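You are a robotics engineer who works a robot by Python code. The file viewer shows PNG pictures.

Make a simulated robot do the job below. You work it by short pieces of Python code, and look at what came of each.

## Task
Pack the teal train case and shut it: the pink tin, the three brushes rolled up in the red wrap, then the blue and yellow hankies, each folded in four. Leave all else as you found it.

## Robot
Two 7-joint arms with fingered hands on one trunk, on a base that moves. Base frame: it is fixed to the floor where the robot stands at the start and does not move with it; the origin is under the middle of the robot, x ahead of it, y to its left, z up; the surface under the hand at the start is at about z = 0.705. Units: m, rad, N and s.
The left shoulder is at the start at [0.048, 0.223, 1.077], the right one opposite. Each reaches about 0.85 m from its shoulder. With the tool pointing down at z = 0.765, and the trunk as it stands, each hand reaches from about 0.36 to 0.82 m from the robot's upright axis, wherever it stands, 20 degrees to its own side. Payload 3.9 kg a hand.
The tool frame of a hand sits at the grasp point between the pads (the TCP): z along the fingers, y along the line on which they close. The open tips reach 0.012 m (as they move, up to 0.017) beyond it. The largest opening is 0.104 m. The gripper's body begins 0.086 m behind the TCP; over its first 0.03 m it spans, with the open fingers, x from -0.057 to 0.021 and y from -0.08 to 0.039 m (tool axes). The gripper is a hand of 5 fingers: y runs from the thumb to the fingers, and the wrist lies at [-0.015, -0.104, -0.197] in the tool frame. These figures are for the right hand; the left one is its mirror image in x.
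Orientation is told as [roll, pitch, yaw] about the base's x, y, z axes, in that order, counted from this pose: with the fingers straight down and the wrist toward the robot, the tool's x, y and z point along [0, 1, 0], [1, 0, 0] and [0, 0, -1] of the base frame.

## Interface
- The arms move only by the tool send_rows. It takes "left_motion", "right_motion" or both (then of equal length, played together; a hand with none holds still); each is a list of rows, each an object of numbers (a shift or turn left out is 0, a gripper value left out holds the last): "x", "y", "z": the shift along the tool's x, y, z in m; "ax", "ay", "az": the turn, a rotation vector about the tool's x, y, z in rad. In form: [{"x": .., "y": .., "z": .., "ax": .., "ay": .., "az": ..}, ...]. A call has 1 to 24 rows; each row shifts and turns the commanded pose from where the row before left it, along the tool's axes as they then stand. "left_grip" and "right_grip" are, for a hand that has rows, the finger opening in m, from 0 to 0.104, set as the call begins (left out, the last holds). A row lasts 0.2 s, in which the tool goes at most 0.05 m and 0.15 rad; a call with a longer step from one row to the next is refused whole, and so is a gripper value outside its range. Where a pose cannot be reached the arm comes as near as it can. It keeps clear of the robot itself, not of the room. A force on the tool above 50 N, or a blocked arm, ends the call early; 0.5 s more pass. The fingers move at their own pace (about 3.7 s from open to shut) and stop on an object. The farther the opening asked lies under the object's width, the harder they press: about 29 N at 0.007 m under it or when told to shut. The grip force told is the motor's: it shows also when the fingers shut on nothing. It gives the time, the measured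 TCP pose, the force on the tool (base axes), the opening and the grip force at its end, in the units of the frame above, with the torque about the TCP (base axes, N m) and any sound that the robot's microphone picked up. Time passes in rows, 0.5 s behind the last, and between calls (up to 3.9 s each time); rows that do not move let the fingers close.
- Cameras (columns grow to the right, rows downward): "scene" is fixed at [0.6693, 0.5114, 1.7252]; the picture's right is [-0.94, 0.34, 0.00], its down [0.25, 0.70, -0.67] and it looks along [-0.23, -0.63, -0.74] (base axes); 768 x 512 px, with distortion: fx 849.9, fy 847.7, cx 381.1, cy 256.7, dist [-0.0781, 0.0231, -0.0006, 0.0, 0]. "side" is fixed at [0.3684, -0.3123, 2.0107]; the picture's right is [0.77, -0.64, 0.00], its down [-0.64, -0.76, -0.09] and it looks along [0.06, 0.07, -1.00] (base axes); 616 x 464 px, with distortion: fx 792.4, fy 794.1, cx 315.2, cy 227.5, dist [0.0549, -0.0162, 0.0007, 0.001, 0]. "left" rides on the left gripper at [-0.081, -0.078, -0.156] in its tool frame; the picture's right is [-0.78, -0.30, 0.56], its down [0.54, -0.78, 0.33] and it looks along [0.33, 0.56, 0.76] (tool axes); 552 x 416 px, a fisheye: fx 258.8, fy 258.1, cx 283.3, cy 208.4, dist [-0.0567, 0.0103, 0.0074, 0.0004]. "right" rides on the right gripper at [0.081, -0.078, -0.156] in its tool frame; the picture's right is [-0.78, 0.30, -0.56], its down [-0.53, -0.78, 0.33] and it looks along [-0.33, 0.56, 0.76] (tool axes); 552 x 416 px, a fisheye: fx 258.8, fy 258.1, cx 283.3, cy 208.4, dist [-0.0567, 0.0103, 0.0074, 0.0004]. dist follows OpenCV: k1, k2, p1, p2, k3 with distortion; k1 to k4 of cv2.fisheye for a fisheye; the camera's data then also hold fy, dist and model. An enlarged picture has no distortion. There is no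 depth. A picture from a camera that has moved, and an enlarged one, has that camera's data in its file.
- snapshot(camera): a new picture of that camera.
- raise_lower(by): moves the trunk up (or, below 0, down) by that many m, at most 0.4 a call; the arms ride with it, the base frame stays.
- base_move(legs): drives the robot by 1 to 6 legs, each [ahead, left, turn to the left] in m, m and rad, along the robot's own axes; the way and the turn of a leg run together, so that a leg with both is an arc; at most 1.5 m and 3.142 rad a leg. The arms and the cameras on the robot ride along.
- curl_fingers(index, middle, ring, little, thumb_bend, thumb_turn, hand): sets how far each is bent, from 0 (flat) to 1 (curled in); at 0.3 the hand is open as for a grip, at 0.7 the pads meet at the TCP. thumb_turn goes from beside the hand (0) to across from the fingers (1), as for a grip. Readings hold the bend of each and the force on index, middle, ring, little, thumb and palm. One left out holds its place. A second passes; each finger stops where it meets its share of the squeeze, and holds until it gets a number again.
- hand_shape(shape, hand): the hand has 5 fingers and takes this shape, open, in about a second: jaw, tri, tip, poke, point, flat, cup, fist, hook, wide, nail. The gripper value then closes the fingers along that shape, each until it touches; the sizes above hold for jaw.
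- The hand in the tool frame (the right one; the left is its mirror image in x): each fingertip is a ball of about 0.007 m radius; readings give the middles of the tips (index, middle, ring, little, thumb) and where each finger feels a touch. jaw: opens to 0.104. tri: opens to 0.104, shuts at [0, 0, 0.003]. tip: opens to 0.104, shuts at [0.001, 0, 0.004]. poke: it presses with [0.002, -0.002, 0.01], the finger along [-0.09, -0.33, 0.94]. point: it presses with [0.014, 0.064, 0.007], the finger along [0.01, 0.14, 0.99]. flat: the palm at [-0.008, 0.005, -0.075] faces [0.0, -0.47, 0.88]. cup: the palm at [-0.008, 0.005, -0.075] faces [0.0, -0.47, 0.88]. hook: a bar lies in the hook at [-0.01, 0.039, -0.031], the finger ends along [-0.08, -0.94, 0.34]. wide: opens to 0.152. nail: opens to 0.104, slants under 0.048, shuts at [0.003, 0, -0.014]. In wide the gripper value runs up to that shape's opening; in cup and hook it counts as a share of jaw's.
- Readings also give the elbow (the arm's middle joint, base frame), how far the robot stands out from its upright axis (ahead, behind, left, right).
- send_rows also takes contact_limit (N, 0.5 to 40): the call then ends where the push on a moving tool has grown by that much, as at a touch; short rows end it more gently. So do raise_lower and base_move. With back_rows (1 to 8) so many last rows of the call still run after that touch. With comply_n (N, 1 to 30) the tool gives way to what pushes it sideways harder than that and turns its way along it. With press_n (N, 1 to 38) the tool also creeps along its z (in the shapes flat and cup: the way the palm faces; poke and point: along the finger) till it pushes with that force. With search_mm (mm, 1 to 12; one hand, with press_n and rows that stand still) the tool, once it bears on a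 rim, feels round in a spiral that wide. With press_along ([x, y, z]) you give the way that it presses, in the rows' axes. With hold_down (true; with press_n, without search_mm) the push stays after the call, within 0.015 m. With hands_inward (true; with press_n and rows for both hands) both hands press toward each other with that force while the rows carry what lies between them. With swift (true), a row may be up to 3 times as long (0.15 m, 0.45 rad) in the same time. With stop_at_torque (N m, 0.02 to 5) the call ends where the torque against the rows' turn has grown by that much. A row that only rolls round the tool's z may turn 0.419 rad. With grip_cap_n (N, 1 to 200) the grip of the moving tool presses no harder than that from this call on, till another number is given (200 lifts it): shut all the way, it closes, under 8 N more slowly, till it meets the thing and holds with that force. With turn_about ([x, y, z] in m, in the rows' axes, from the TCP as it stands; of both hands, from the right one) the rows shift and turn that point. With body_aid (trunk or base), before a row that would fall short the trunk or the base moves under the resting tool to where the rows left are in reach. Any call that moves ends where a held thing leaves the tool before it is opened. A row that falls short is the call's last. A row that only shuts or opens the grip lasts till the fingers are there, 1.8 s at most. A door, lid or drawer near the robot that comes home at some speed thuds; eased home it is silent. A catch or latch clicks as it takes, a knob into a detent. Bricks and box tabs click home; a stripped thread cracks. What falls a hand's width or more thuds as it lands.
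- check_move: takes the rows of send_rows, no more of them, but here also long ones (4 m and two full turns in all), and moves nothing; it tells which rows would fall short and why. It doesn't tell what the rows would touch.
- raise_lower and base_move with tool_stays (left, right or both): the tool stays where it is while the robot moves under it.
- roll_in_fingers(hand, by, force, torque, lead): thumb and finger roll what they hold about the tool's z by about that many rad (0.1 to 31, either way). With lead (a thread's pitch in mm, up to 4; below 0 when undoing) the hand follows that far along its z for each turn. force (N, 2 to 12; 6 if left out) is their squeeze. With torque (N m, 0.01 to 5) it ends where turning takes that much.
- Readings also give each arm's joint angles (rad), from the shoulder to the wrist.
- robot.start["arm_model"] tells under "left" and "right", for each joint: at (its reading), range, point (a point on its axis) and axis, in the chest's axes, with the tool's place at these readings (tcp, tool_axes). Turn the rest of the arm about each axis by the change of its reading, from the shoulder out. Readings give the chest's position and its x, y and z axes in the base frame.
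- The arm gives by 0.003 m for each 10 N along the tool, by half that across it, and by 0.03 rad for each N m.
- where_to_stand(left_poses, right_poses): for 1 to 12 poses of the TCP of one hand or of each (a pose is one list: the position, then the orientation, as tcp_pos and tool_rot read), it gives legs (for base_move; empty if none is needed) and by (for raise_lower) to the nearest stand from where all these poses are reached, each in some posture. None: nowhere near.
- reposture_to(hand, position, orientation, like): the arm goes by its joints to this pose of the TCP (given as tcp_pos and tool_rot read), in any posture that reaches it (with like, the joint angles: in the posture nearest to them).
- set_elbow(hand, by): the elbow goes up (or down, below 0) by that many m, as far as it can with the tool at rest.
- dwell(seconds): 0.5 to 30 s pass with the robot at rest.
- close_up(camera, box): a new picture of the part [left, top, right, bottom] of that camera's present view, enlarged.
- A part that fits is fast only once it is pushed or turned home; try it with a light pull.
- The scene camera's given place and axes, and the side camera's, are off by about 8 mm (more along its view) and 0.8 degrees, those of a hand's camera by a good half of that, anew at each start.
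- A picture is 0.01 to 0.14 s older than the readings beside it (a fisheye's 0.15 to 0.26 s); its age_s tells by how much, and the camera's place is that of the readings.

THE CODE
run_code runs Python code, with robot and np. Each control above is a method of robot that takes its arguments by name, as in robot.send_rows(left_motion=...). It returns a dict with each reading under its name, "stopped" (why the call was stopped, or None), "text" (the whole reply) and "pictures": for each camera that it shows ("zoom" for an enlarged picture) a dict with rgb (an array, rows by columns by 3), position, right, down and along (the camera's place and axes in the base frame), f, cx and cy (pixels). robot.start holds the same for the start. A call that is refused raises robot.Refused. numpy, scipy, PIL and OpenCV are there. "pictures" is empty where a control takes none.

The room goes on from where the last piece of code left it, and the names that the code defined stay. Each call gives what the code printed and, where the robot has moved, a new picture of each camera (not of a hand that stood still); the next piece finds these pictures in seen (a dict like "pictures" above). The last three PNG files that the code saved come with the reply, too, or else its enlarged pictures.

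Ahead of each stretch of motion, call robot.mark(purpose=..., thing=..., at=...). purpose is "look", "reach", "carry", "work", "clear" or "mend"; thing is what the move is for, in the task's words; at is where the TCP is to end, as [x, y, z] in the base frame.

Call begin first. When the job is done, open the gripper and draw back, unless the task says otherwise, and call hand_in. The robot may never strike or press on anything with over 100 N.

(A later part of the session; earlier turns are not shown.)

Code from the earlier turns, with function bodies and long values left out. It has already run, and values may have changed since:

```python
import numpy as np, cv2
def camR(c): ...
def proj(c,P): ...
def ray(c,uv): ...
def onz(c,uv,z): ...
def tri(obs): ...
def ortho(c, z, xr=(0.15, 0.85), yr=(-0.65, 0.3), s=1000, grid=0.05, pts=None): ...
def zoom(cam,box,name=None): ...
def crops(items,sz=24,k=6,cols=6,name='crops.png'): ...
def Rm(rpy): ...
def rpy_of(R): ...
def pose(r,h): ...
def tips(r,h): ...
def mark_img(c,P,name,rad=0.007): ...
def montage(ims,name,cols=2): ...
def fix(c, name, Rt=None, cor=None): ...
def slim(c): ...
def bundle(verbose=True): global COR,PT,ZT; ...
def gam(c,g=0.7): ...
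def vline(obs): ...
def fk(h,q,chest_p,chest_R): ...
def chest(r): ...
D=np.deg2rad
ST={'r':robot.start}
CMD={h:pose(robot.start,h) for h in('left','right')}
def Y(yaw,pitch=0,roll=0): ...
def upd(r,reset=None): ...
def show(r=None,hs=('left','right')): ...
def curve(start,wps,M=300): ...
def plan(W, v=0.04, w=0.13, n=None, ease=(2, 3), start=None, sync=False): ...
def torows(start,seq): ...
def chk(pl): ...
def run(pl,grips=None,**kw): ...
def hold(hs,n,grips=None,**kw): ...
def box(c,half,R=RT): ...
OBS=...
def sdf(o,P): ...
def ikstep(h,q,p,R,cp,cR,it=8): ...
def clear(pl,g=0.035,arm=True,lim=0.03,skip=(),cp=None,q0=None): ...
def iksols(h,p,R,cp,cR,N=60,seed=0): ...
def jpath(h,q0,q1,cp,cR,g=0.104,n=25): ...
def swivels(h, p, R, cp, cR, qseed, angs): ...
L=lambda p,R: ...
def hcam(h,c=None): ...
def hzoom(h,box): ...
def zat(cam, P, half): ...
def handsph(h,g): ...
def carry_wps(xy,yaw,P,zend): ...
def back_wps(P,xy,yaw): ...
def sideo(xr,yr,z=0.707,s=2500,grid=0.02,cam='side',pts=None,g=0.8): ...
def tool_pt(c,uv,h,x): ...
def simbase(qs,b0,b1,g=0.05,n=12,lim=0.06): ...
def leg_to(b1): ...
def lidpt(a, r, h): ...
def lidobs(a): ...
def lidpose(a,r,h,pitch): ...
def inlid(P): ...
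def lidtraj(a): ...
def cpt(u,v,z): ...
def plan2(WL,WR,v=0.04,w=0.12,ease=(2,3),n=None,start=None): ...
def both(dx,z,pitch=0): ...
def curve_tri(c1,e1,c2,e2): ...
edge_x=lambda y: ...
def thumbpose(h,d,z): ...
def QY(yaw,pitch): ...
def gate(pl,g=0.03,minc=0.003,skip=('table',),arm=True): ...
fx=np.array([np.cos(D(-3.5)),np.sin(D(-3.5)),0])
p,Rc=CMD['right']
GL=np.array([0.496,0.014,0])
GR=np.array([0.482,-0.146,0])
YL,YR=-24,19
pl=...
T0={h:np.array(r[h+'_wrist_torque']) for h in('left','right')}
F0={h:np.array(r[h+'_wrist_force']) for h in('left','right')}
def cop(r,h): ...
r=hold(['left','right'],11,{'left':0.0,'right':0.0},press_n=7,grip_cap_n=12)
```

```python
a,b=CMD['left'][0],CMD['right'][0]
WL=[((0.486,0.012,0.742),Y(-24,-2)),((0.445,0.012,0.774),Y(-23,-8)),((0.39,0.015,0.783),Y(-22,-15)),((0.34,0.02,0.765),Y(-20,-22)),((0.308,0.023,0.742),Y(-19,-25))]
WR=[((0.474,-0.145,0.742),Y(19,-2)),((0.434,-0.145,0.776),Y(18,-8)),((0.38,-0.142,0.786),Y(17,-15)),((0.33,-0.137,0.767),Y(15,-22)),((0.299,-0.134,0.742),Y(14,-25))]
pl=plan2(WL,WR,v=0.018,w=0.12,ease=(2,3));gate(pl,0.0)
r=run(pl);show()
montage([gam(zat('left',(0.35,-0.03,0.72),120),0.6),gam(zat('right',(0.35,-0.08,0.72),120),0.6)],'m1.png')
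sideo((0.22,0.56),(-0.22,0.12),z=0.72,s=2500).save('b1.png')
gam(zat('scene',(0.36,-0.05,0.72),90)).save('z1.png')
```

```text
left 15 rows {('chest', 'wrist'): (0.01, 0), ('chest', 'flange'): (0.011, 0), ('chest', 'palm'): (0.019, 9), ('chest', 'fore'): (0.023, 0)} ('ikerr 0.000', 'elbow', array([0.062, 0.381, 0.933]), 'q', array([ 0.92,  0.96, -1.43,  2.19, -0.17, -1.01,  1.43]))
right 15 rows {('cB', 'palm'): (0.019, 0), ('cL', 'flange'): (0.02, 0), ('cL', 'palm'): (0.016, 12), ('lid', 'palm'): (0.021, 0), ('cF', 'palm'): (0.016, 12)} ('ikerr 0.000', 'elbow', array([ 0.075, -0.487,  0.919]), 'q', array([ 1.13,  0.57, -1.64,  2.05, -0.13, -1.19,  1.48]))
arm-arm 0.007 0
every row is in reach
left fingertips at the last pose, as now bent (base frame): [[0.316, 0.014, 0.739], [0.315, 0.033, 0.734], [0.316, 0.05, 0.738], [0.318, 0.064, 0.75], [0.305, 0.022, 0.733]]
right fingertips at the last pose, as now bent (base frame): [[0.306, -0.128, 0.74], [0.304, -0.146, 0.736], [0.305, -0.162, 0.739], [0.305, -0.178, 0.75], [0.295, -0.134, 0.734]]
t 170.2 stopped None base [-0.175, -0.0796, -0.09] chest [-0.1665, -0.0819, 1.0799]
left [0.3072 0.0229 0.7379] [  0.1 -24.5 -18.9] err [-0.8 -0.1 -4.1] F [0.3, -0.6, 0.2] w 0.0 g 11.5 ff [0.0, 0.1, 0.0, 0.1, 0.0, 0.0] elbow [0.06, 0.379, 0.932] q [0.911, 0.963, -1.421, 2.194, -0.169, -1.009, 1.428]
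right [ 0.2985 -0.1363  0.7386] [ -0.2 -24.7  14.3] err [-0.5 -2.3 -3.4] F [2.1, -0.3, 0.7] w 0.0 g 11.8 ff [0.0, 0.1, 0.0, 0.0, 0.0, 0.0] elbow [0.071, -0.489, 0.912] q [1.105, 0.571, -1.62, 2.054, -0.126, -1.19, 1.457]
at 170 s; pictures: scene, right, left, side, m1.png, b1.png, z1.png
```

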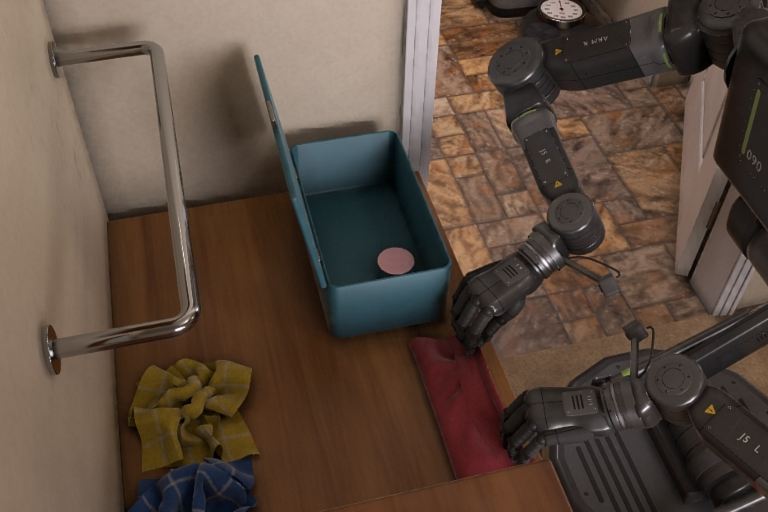

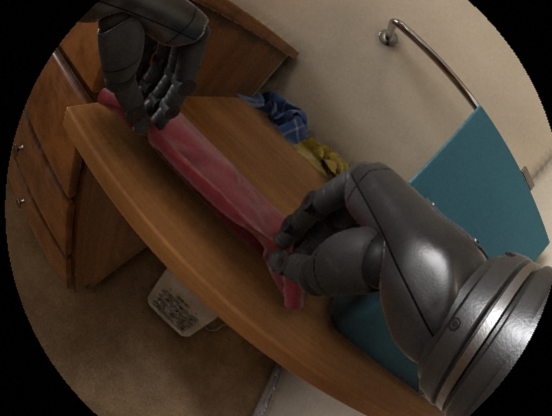

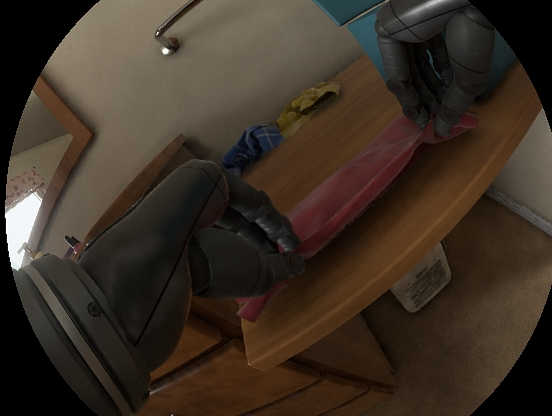

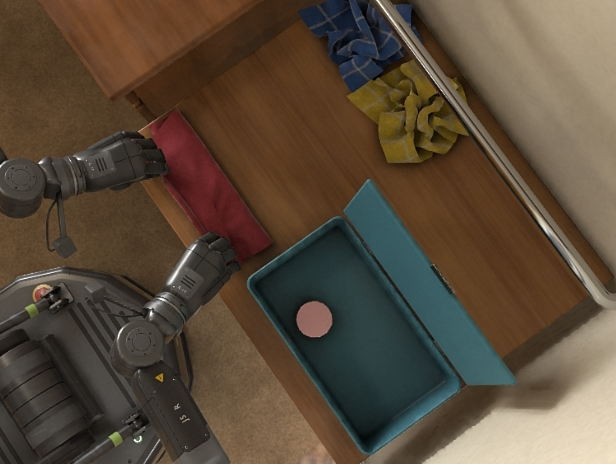

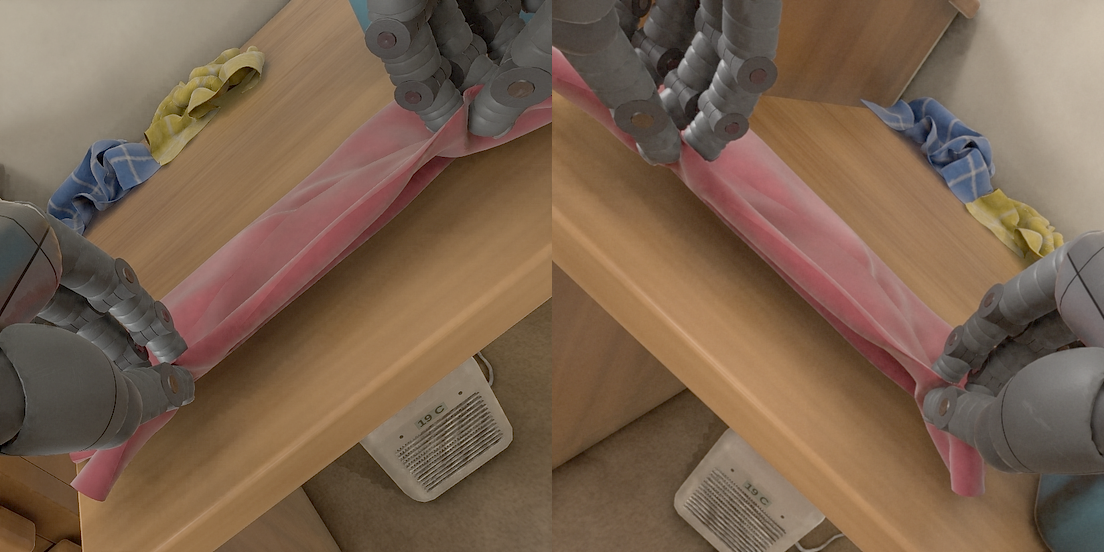

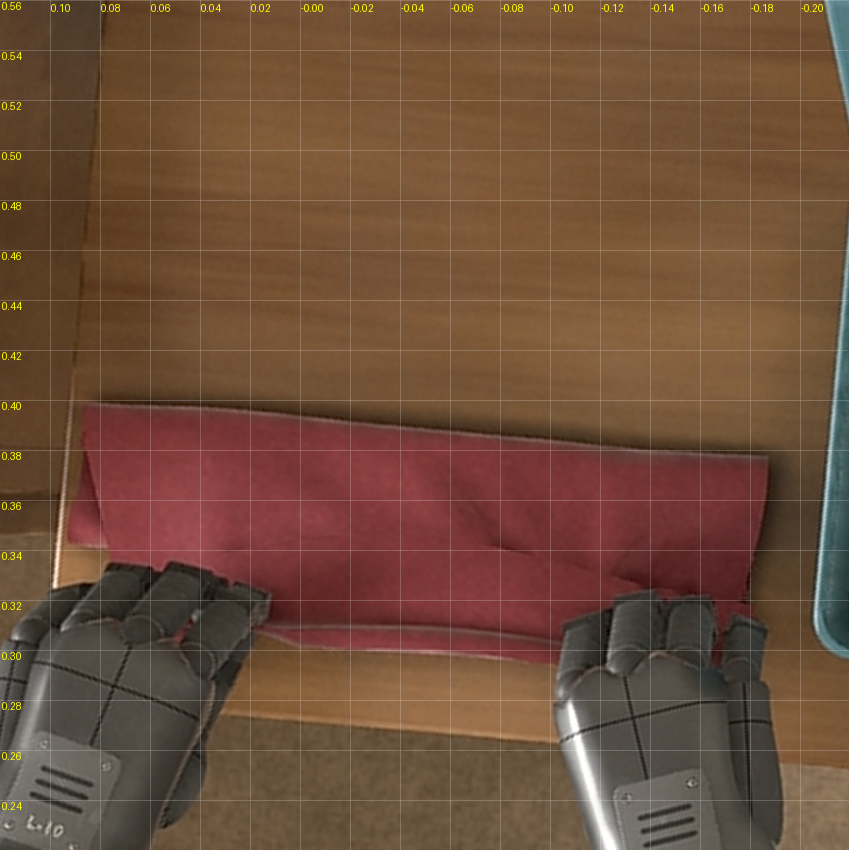

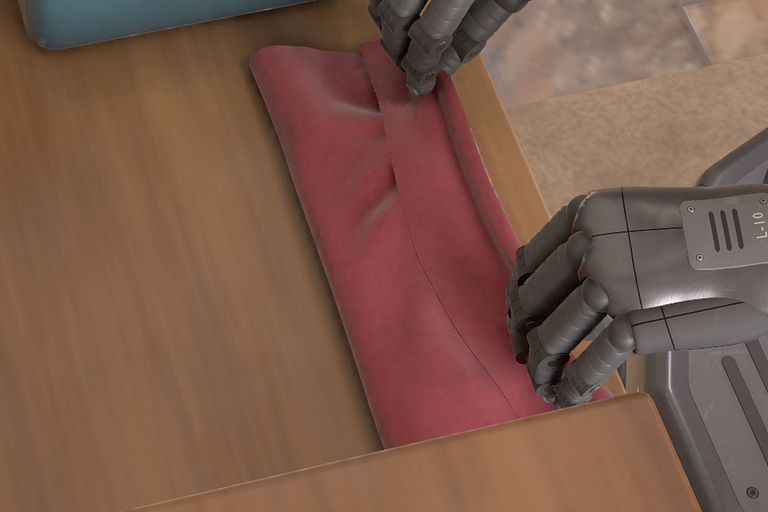

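```python
def sync(hs=('left','right')):
    for h in hs: CMD[h]=pose(ST['r'],h)
sync()
a,b=CMD['left'],CMD['right']
RL_,RR_=Y(-14,-25),Y(8,-25)
pl=plan2([(a[0]+[-0.002,0,0.002],a[1]),((0.293,0.028,0.741),RL_)],[(b[0]+[-0.002,0,0.002],b[1]),((0.282,-0.138,0.741),RR_)],n=9,ease=(5,2))
clear(pl,0.06,skip=('table',),lim=0.02)
```

```text
left 9 rows {} ('ikerr 0.000', 'elbow', array([0.057, 0.378, 0.921]), 'q', array([ 0.87,  0.94, -1.42,  2.25, -0.22, -1.15,  1.47]))
right 9 rows {('cF', 'palm'): (0.019, 0), ('cL', 'palm'): (0.019, 0)} ('ikerr 0.000', 'elbow', array([ 0.069, -0.477,  0.899]), 'q', array([ 1.06,  0.54, -1.61,  2.1 , -0.18, -1.36,  1.5 ]))
arm-arm -0.002 8
at 170 s; pictures: none, as the robot has not moved
```

```python
RL_,RR_=Y(-19,-25),Y(14,-25)
pl=plan2([(a[0]+[-0.002,0,0.001],a[1]),((0.293,0.03,0.741),RL_)],[(b[0]+[-0.002,0,0.001],b[1]),((0.282,-0.142,0.741),RR_)],n=9,ease=(5,2))
r=run(pl,{'left':0.06,'right':0.06});show();print(tips(r,'left'),tips(r,'right'))
montage([gam(zat('left',(0.32,-0.03,0.72),120),0.6),gam(zat('right',(0.32,-0.08,0.72),120),0.6)],'m1.png')
sideo((0.22,0.46),(-0.22,0.12),z=0.715,s=2800,pts=np.r_[tips(r,'left'),tips(r,'right')]).save('b1.png')
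gam(zat('scene',(0.33,-0.06,0.72),80)).save('z1.png')
```

```text
t 173.3 stopped None base [-0.175, -0.0796, -0.09] chest [-0.1667, -0.0818, 1.08]
left [0.293  0.0303 0.7406] [  0.  -25.  -18.9] err [-0.   0.3 -0.4] F [0.4, -0.1, 0.1] w 0.0587 g 0.1 ff [0.0, 0.1, 0.0, 0.1, 0.0, 0.1] elbow [0.049, 0.388, 0.935] q [0.88, 1.002, -1.417, 2.243, -0.206, -1.018, 1.443]
right [ 0.2818 -0.1413  0.7412] [  0.3 -24.9  14.1] err [-0.2  0.7  0.2] F [1.9, -0.2, 0.6] w 0.0606 g 0.2 ff [0.0, 0.0, 0.0, 0.0, 0.1, 0.1] elbow [0.064, -0.498, 0.912] q [1.094, 0.602, -1.635, 2.114, -0.154, -1.218, 1.475]
[[0.3233 0.0129 0.7527]
 [0.3304 0.0295 0.7521]
 [0.3345 0.045  0.7563]
 [0.3355 0.0613 0.768 ]
 [0.2616 0.0413 0.7213]] [[ 0.3145 -0.1272  0.7531]
 [ 0.3184 -0.1432  0.7527]
 [ 0.3212 -0.1594  0.7575]
 [ 0.3216 -0.1764  0.7681]
 [ 0.2494 -0.1495  0.7229]]
at 173 s; pictures: scene, right, left, side, m1.png, b1.png, z1.png
```

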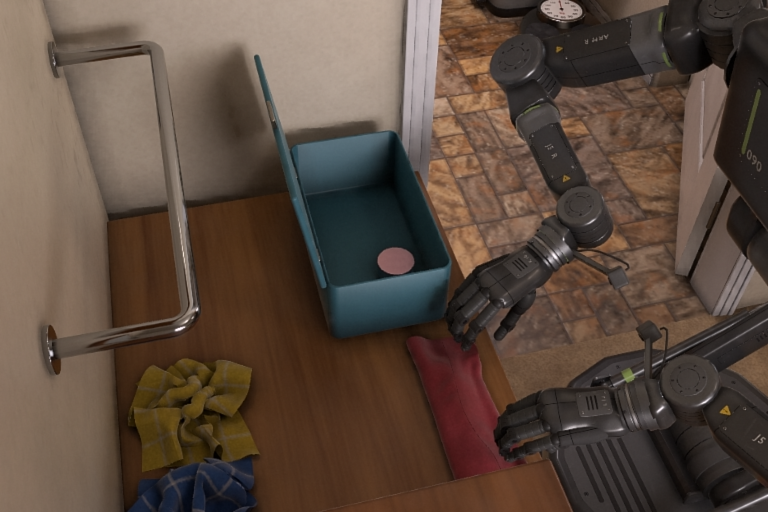

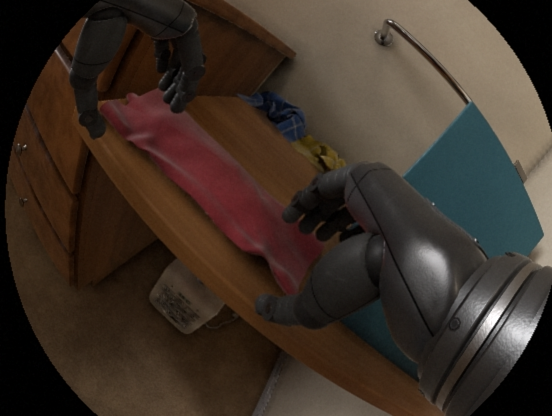

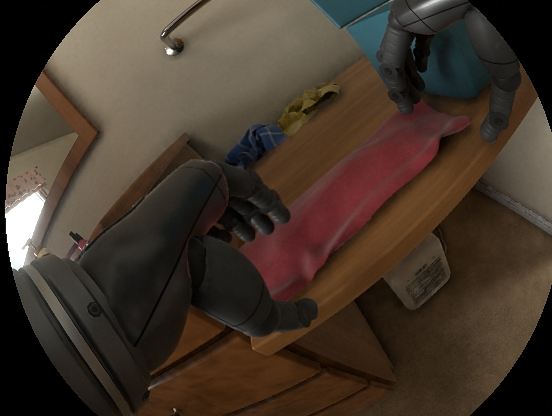

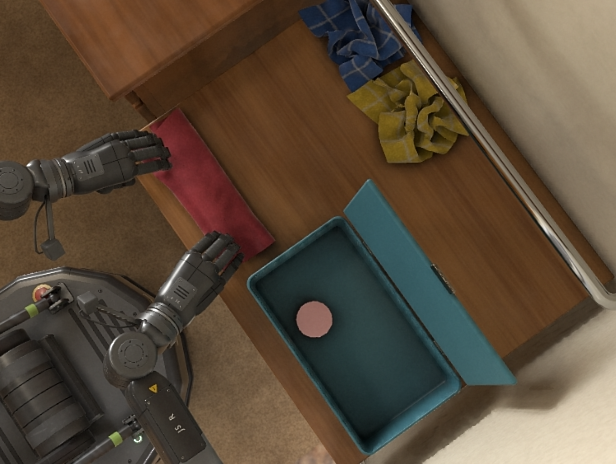

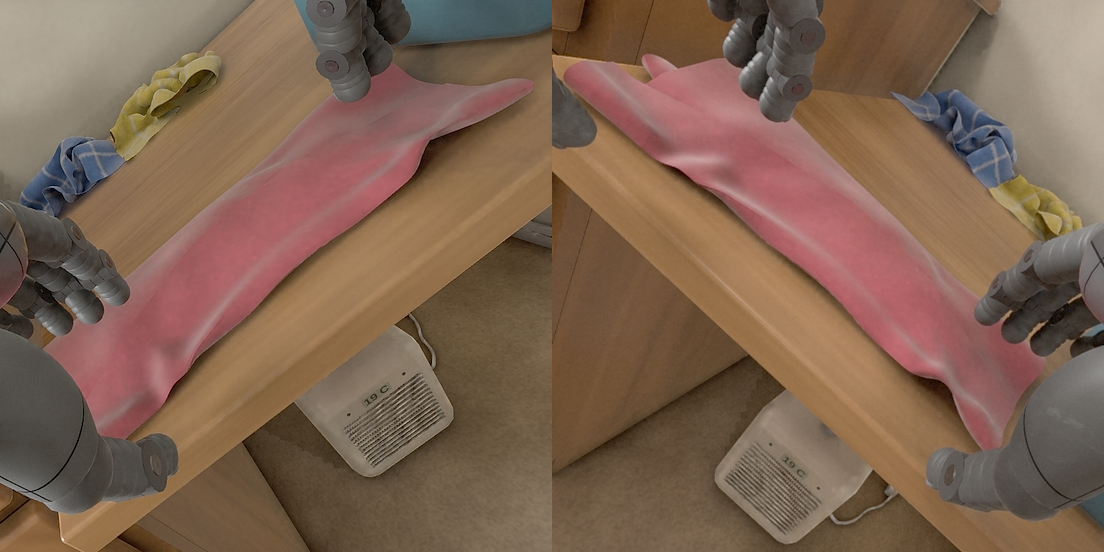

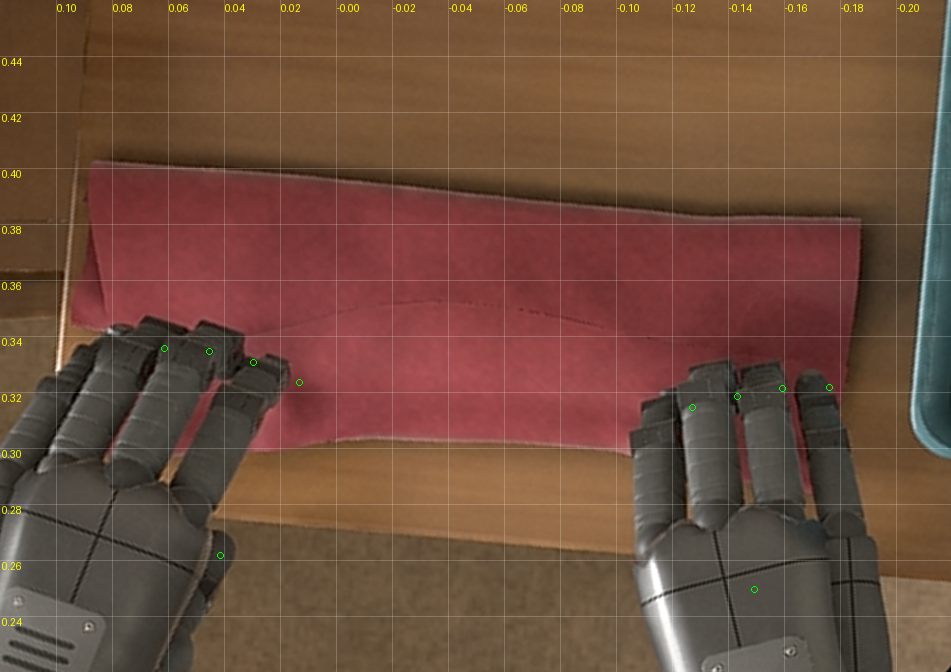

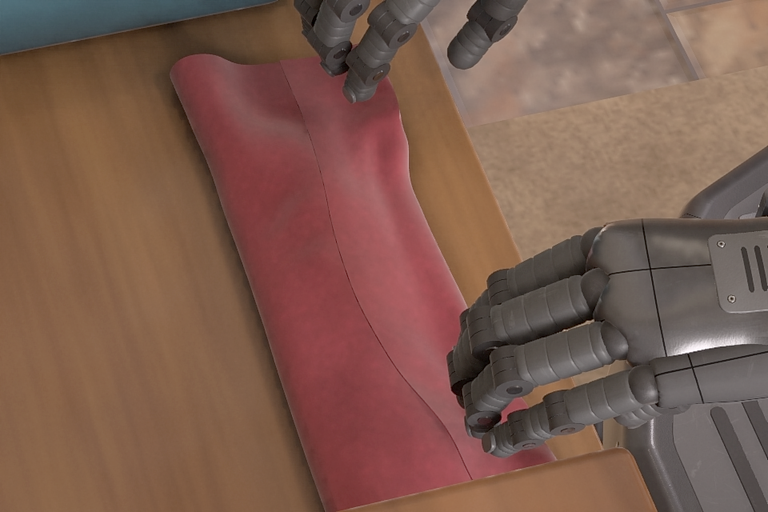

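```python
show()
a=robot.snapshot(camera='scene'); b=robot.snapshot(camera='side')
from PIL import Image
Image.fromarray(a['pictures']['scene']['rgb']).save('s1.png')
Image.fromarray(b['pictures']['side']['rgb']).save('s2.png')
im=sideo((0.22,0.60),(-0.26,0.16),0.71)
im.save('s3.png')
```

```text
t 173.3 stopped None base [-0.175, -0.0796, -0.09] chest [-0.1667, -0.0818, 1.08]
left [0.293  0.0303 0.7406] [  0.  -25.  -18.9] err [-0.   0.3 -0.4] F [0.4, -0.1, 0.1] w 0.0587 g 0.1 ff [0.0, 0.1, 0.0, 0.1, 0.0, 0.1] elbow [0.049, 0.388, 0.935] q [0.88, 1.002, -1.417, 2.243, -0.206, -1.018, 1.443]
right [ 0.2818 -0.1413  0.7412] [  0.3 -24.9  14.1] err [-0.2  0.7  0.2] F [1.9, -0.2, 0.6] w 0.0606 g 0.2 ff [0.0, 0.0, 0.0, 0.0, 0.1, 0.1] elbow [0.064, -0.498, 0.912] q [1.094, 0.602, -1.635, 2.114, -0.154, -1.218, 1.475]
at 173 s; pictures: s1.png, s2.png, s3.png
```

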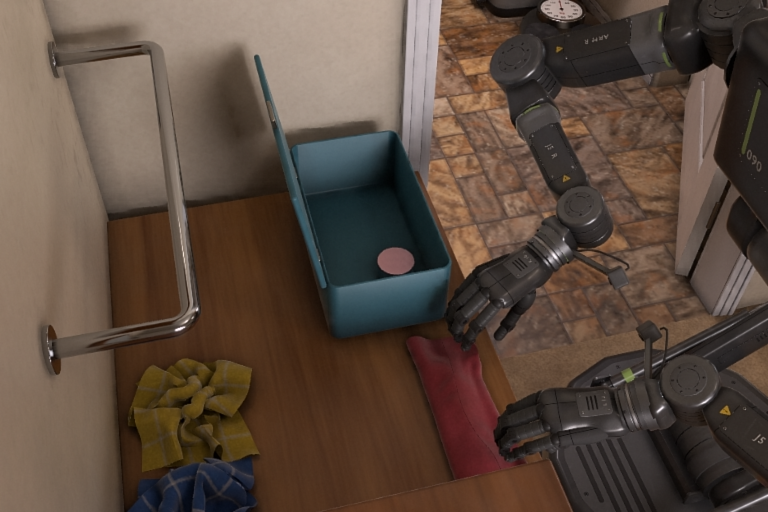

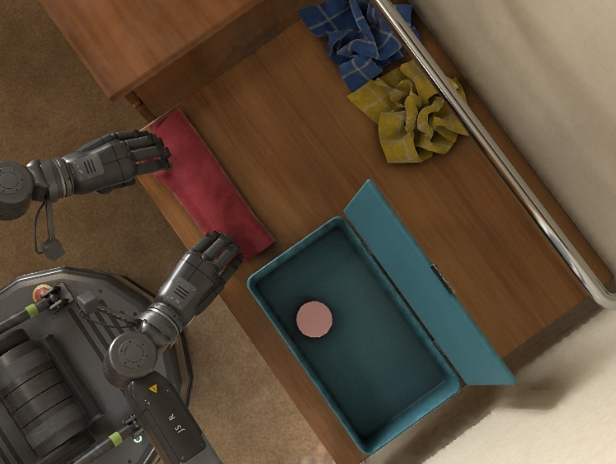

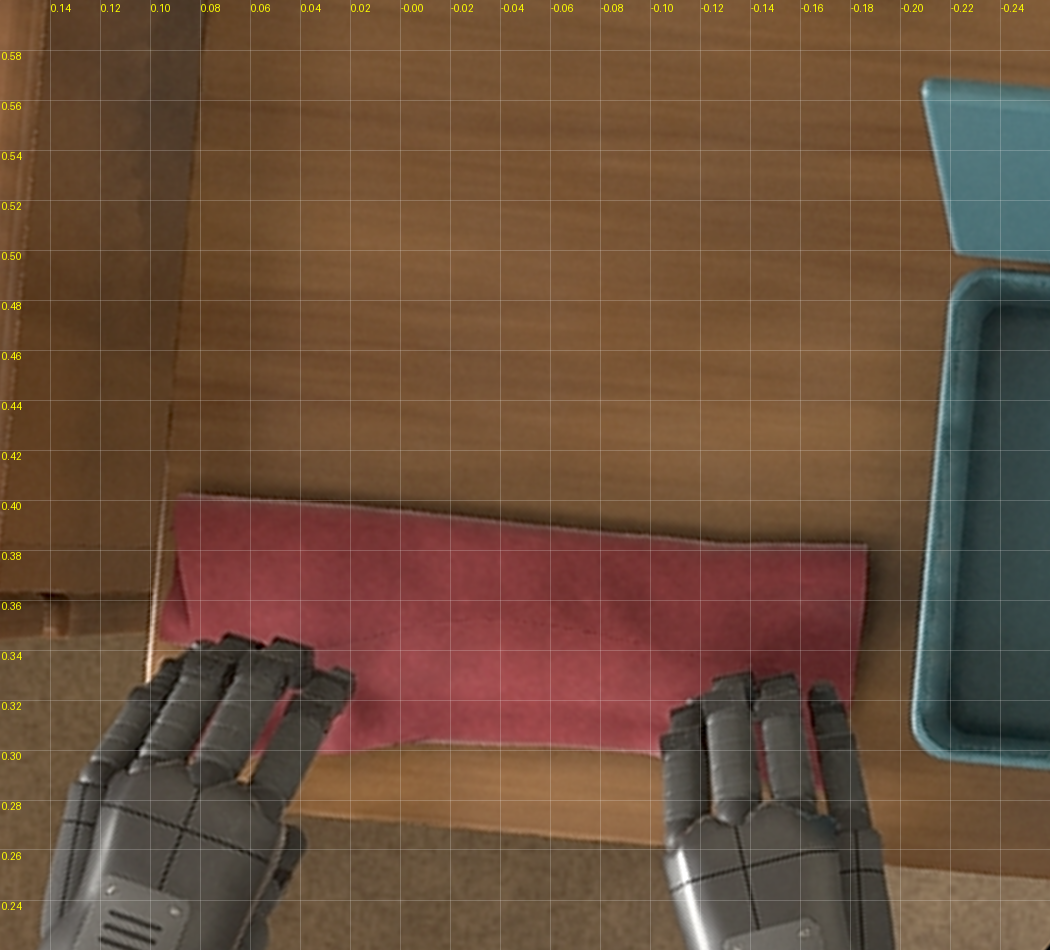

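```python
import inspect
l=robot.snapshot(camera='left'); r_=robot.snapshot(camera='right')
Image.fromarray(l['pictures']['left']['rgb']).resize((1104,832),Image.LANCZOS).save('s1.png')
Image.fromarray(r_['pictures']['right']['rgb']).resize((1104,832),Image.LANCZOS).save('s2.png')
z=robot.close_up(camera='scene',box=[380,310,560,490])
Image.fromarray(z['pictures']['zoom']['rgb']).save('s3.png')
```

```text
at 173 s; pictures: s1.png, s2.png, s3.png
```

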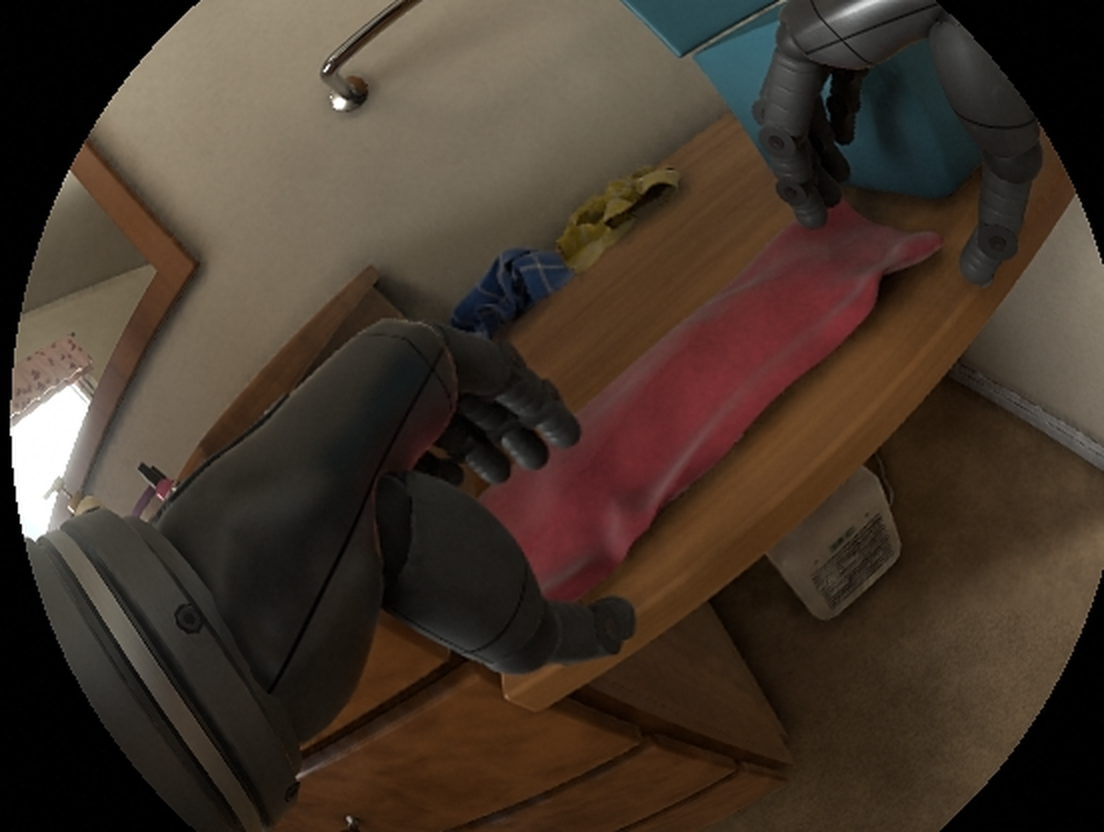

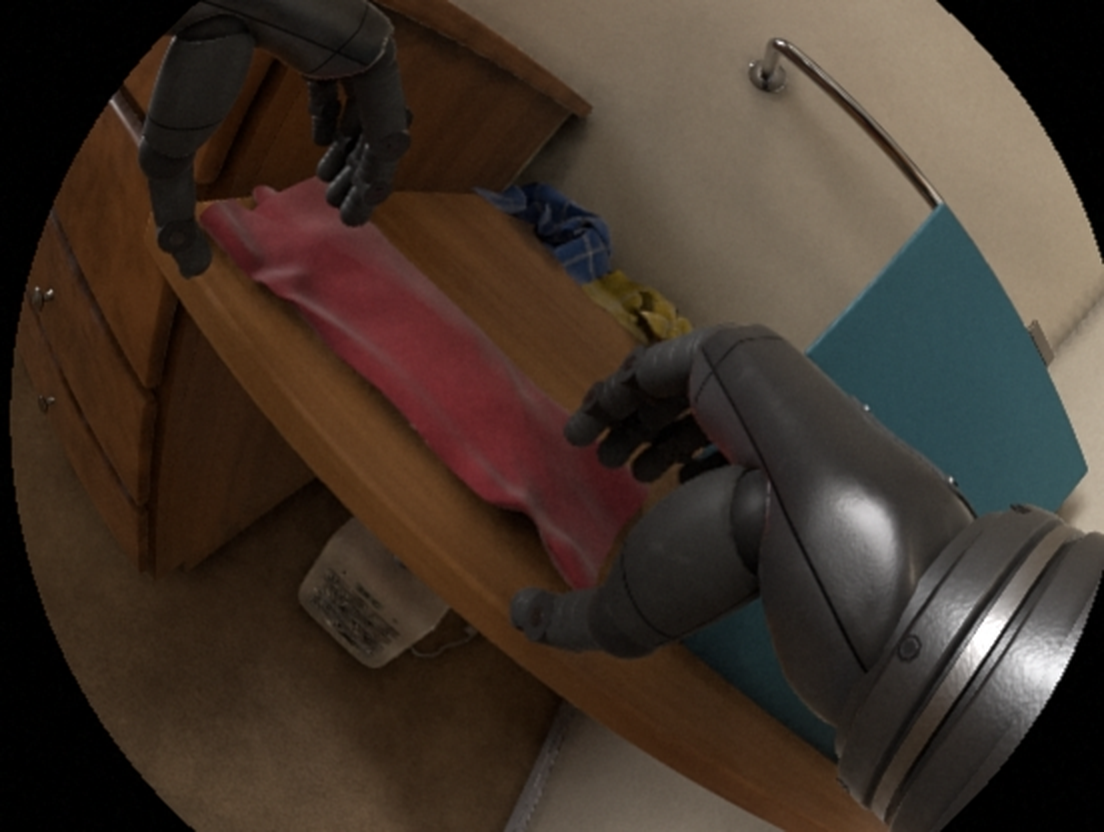

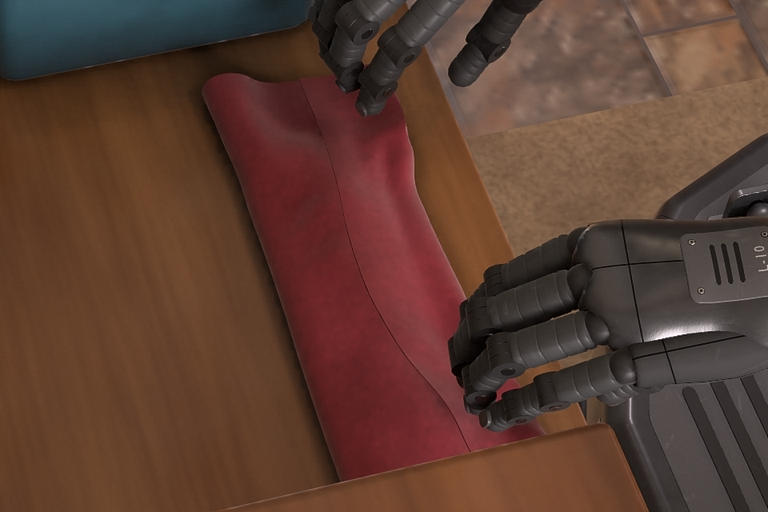

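```python
r=ST['r']
for h in ('left','right'):
    T=tips(r,h);print(h);print(np.c_[T,T[:,0]-edge_x(T[:,1])].round(4))
print(list(OBS))
```

```text
left
[[ 0.3233  0.0129  0.7527  0.0509]
 [ 0.3304  0.0295  0.7521  0.0567]
 [ 0.3345  0.045   0.7563  0.0595]
 [ 0.3355  0.0613  0.768   0.0591]
 [ 0.2616  0.0413  0.7213 -0.0131]]
right
[[ 0.3145 -0.1272  0.7531  0.0537]
 [ 0.3184 -0.1432  0.7527  0.0589]
 [ 0.3212 -0.1594  0.7575  0.063 ]
 [ 0.3216 -0.1764  0.7681  0.0649]
 [ 0.2494 -0.1495  0.7229 -0.0095]]
['table', 'chest', 'rwall', 'frame', 'bwall', 'rail', 'railL', 'railR', 'hank', 'cF', 'cB', 'cL', 'cR', 'lid', 'carc']
at 173 s; pictures: none, as the robot has not moved
```

```python
zc=fix(z['pictures']['zoom'],'scene')
for uv in [(303,82),(320,125),(335,175),(345,225),(365,285),(400,345),(430,385),(455,418),(470,450)]:
    print(uv,[onz(zc,uv,zz).round(3) for zz in (0.712,0.722)])
im=sideo((0.25,0.43),(-0.22,0.12),0.715,s=3200,cam='scene');im.save('s3.png')
```

```text
(303, 82) [array([[ 0.329, -0.177,  0.712]]), array([[ 0.333, -0.17 ,  0.722]])]
(320, 125) [array([[ 0.332, -0.148,  0.712]]), array([[ 0.335, -0.142,  0.722]])]
(335, 175) [array([[ 0.336, -0.117,  0.712]]), array([[ 0.339, -0.111,  0.722]])]
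(345, 225) [array([[ 0.343, -0.088,  0.712]]), array([[ 0.346, -0.082,  0.722]])]
(365, 285) [array([[ 0.347, -0.052,  0.712]]), array([[ 0.35 , -0.047,  0.722]])]
(400, 345) [array([[ 0.344, -0.016,  0.712]]), array([[ 0.347, -0.011,  0.722]])]
(430, 385) [array([[0.339, 0.008, 0.712]]), array([[0.343, 0.013, 0.722]])]
(455, 418) [array([[0.335, 0.028, 0.712]]), array([[0.339, 0.033, 0.722]])]
(470, 450) [array([[0.336, 0.045, 0.712]]), array([[0.339, 0.05 , 0.722]])]
at 173 s; pictures: s3.png
```

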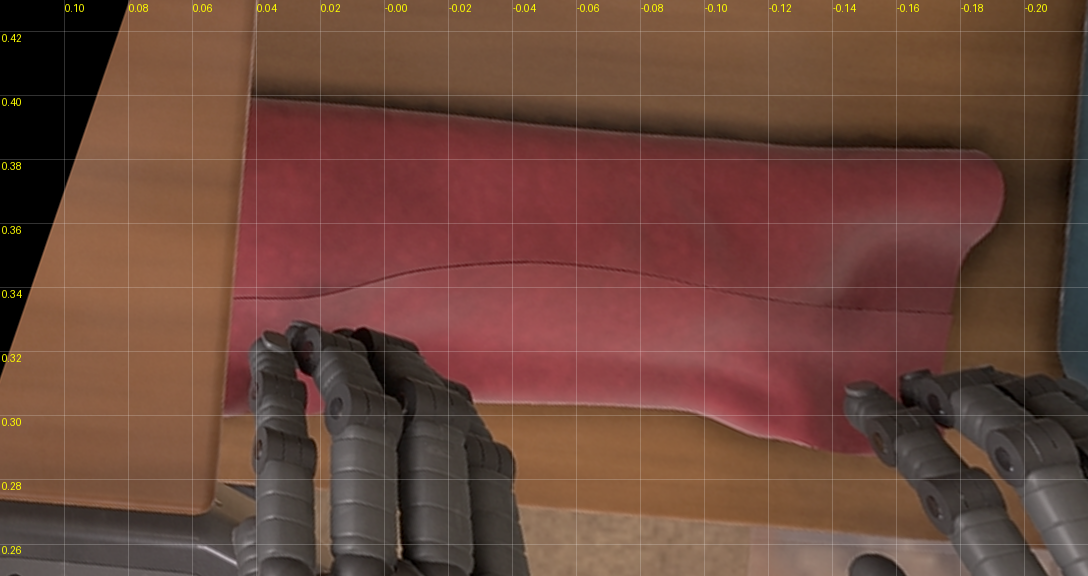

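```python
sync()
pL,RL=CMD['left'];pR,RR=CMD['right']
robot.mark(purpose='work',thing='red wrap',at=[0.25,-0.142,0.70])
pl=plan({'left':[(pL+[-0.006,0,-0.028],RL)],'right':[(pR+[0,0,-0.028],RR)]},v=0.008,ease=(1,2))
r=run(pl,{'left':0.08,'right':0.08});show()
pl=plan({h:[(CMD[h][0]+[0,0,-0.016],CMD[h][1])] for h in ('left','right')},v=0.003,ease=(0,0))
r=run(pl,contact_limit=2.2);show()
for h in ('left','right'):
    T=tips(r,h);print(h);print(np.c_[T,T[:,0]-edge_x(T[:,1])].round(4))
```

```text
t 174.7 stopped None base [-0.175, -0.0796, -0.09] chest [-0.1669, -0.0818, 1.0807]
left [0.2866 0.0304 0.7132] [  0.  -25.4 -18.9] err [-0.4  0.1  0.6] F [0.3, -0.1, 0.0] w 0.0795 g 0.1 ff [0.0, 0.0, 0.1, 0.0, 0.0, 0.0] elbow [0.041, 0.385, 0.922] q [0.806, 0.981, -1.429, 2.189, -0.318, -0.986, 1.496]
right [ 0.2816 -0.1416  0.7134] [  0.2 -24.9  14. ] err [-0.2 -0.3  0.2] F [2.0, -0.5, 0.9] w 0.082 g 0.1 ff [0.0, 0.1, 0.0, 0.0, 0.1, 0.0] elbow [0.058, -0.494, 0.903] q [1.054, 0.59, -1.667, 2.049, -0.223, -1.175, 1.518]
t 176.3 stopped None base [-0.1751, -0.0796, -0.09] chest [-0.1674, -0.0818, 1.0807]
left [0.2868 0.0298 0.6975] [  0.  -25.5 -19. ] err [-0.2 -0.5  0.9] F [-0.5, -0.3, 2.0] w 0.0796 g 0.0 ff [0.0, 0.0, 0.0, 0.0, 0.1, 0.0] elbow [0.039, 0.381, 0.914] q [0.775, 0.963, -1.429, 2.143, -0.365, -0.962, 1.52]
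right [ 0.2814 -0.1412  0.6975] [  0.3 -25.   14.1] err [-0.4  0.1  0.3] F [1.9, -0.6, 2.1] w 0.0807 g 0.0 ff [0.1, 0.0, 0.0, 0.1, 0.0, 0.0] elbow [0.054, -0.491, 0.895] q [1.023, 0.583, -1.67, 2.007, -0.264, -1.145, 1.536]
left
[[ 0.3271  0.0098  0.7146  0.055 ]
 [ 0.3329  0.0256  0.7137  0.0595]
 [ 0.3374  0.041   0.7188  0.0627]
 [ 0.334   0.0582  0.7294  0.0579]
 [ 0.247   0.0431  0.6748 -0.0278]]
right
[[ 0.3232 -0.124   0.7138  0.0621]
 [ 0.3269 -0.1411  0.713   0.0673]
 [ 0.329  -0.1569  0.7162  0.0707]
 [ 0.3262 -0.1734  0.7292  0.0693]
 [ 0.2406 -0.151   0.6748 -0.0182]]
at 176 s; pictures: scene, right, left, side
```

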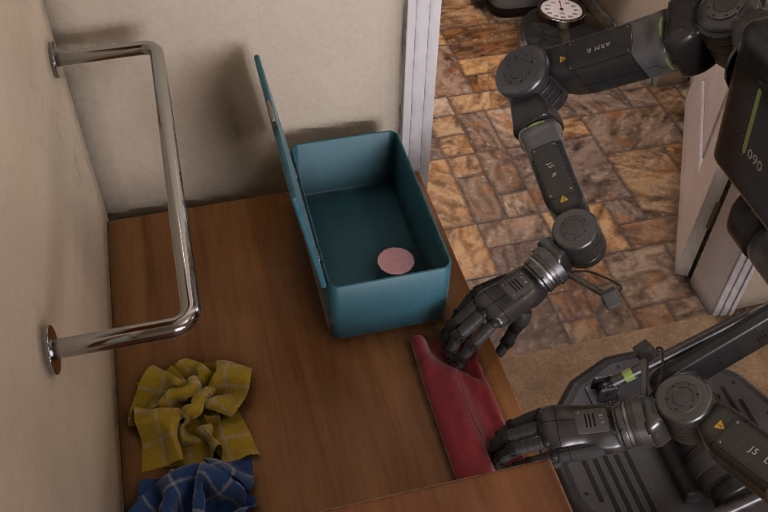

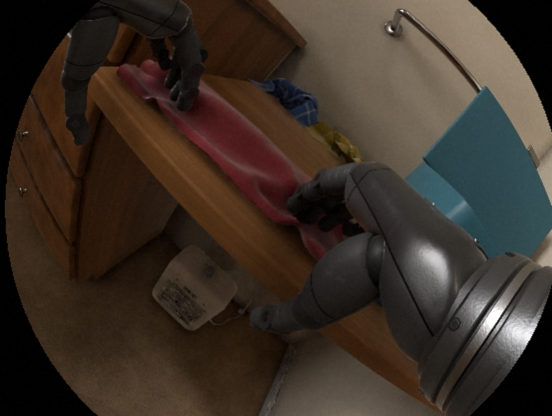

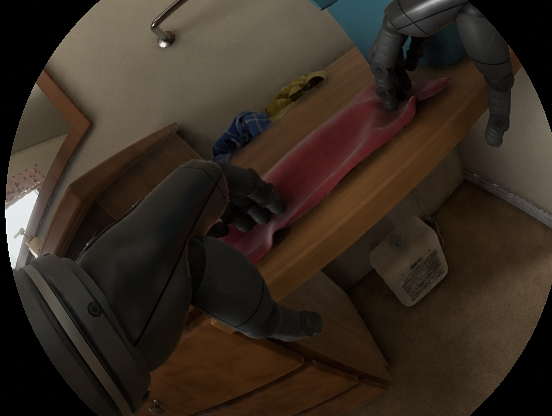

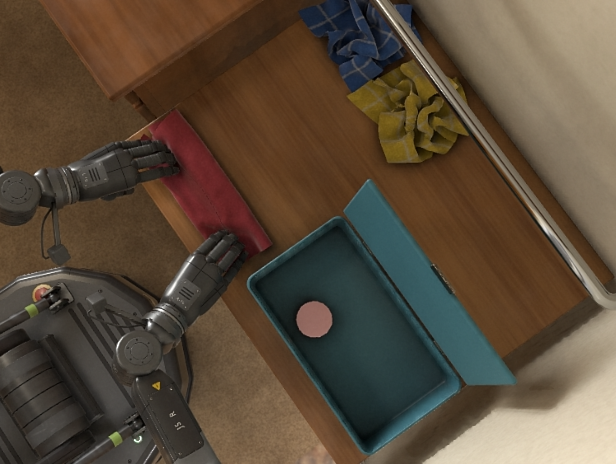

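```python
u=np.array([np.cos(D(-4.7)),np.sin(D(-4.7)),0])
pl=plan({h:[(CMD[h][0]-0.032*u,CMD[h][1])] for h in ('left','right')},v=0.007,ease=(1,1))
r=run(pl);show()
z=robot.close_up(camera='scene',box=[380,310,560,490])
Image.fromarray(z['pictures']['zoom']['rgb']).save('s3.png')
sideo((0.22,0.44),(-0.24,0.14),0.71).save('s2.png')
```

```text
t 178.6 stopped None base [-0.175, -0.0796, -0.09] chest [-0.1675, -0.0818, 1.0815]
left [0.2549 0.0328 0.6975] [  0.  -25.4 -18.9] err [-0.2 -0.1  0.9] F [0.2, -0.1, 0.2] w 0.0796 g 0.0 ff [0.0, 0.0, 0.0, 0.0, 0.1, 0.0] elbow [0.027, 0.389, 0.916] q [0.73, 0.995, -1.466, 2.22, -0.44, -1.019, 1.555]
right [ 0.2499 -0.1392  0.6973] [  0.3 -24.9  14.1] err [-0.  -0.5  0.1] F [1.9, -0.7, 0.9] w 0.082 g 0.1 ff [0.1, 0.0, 0.1, 0.0, 0.0, 0.1] elbow [0.044, -0.494, 0.888] q [0.981, 0.595, -1.702, 2.084, -0.321, -1.22, 1.545]
at 179 s; pictures: scene, right, left, side, s3.png, s2.png
```

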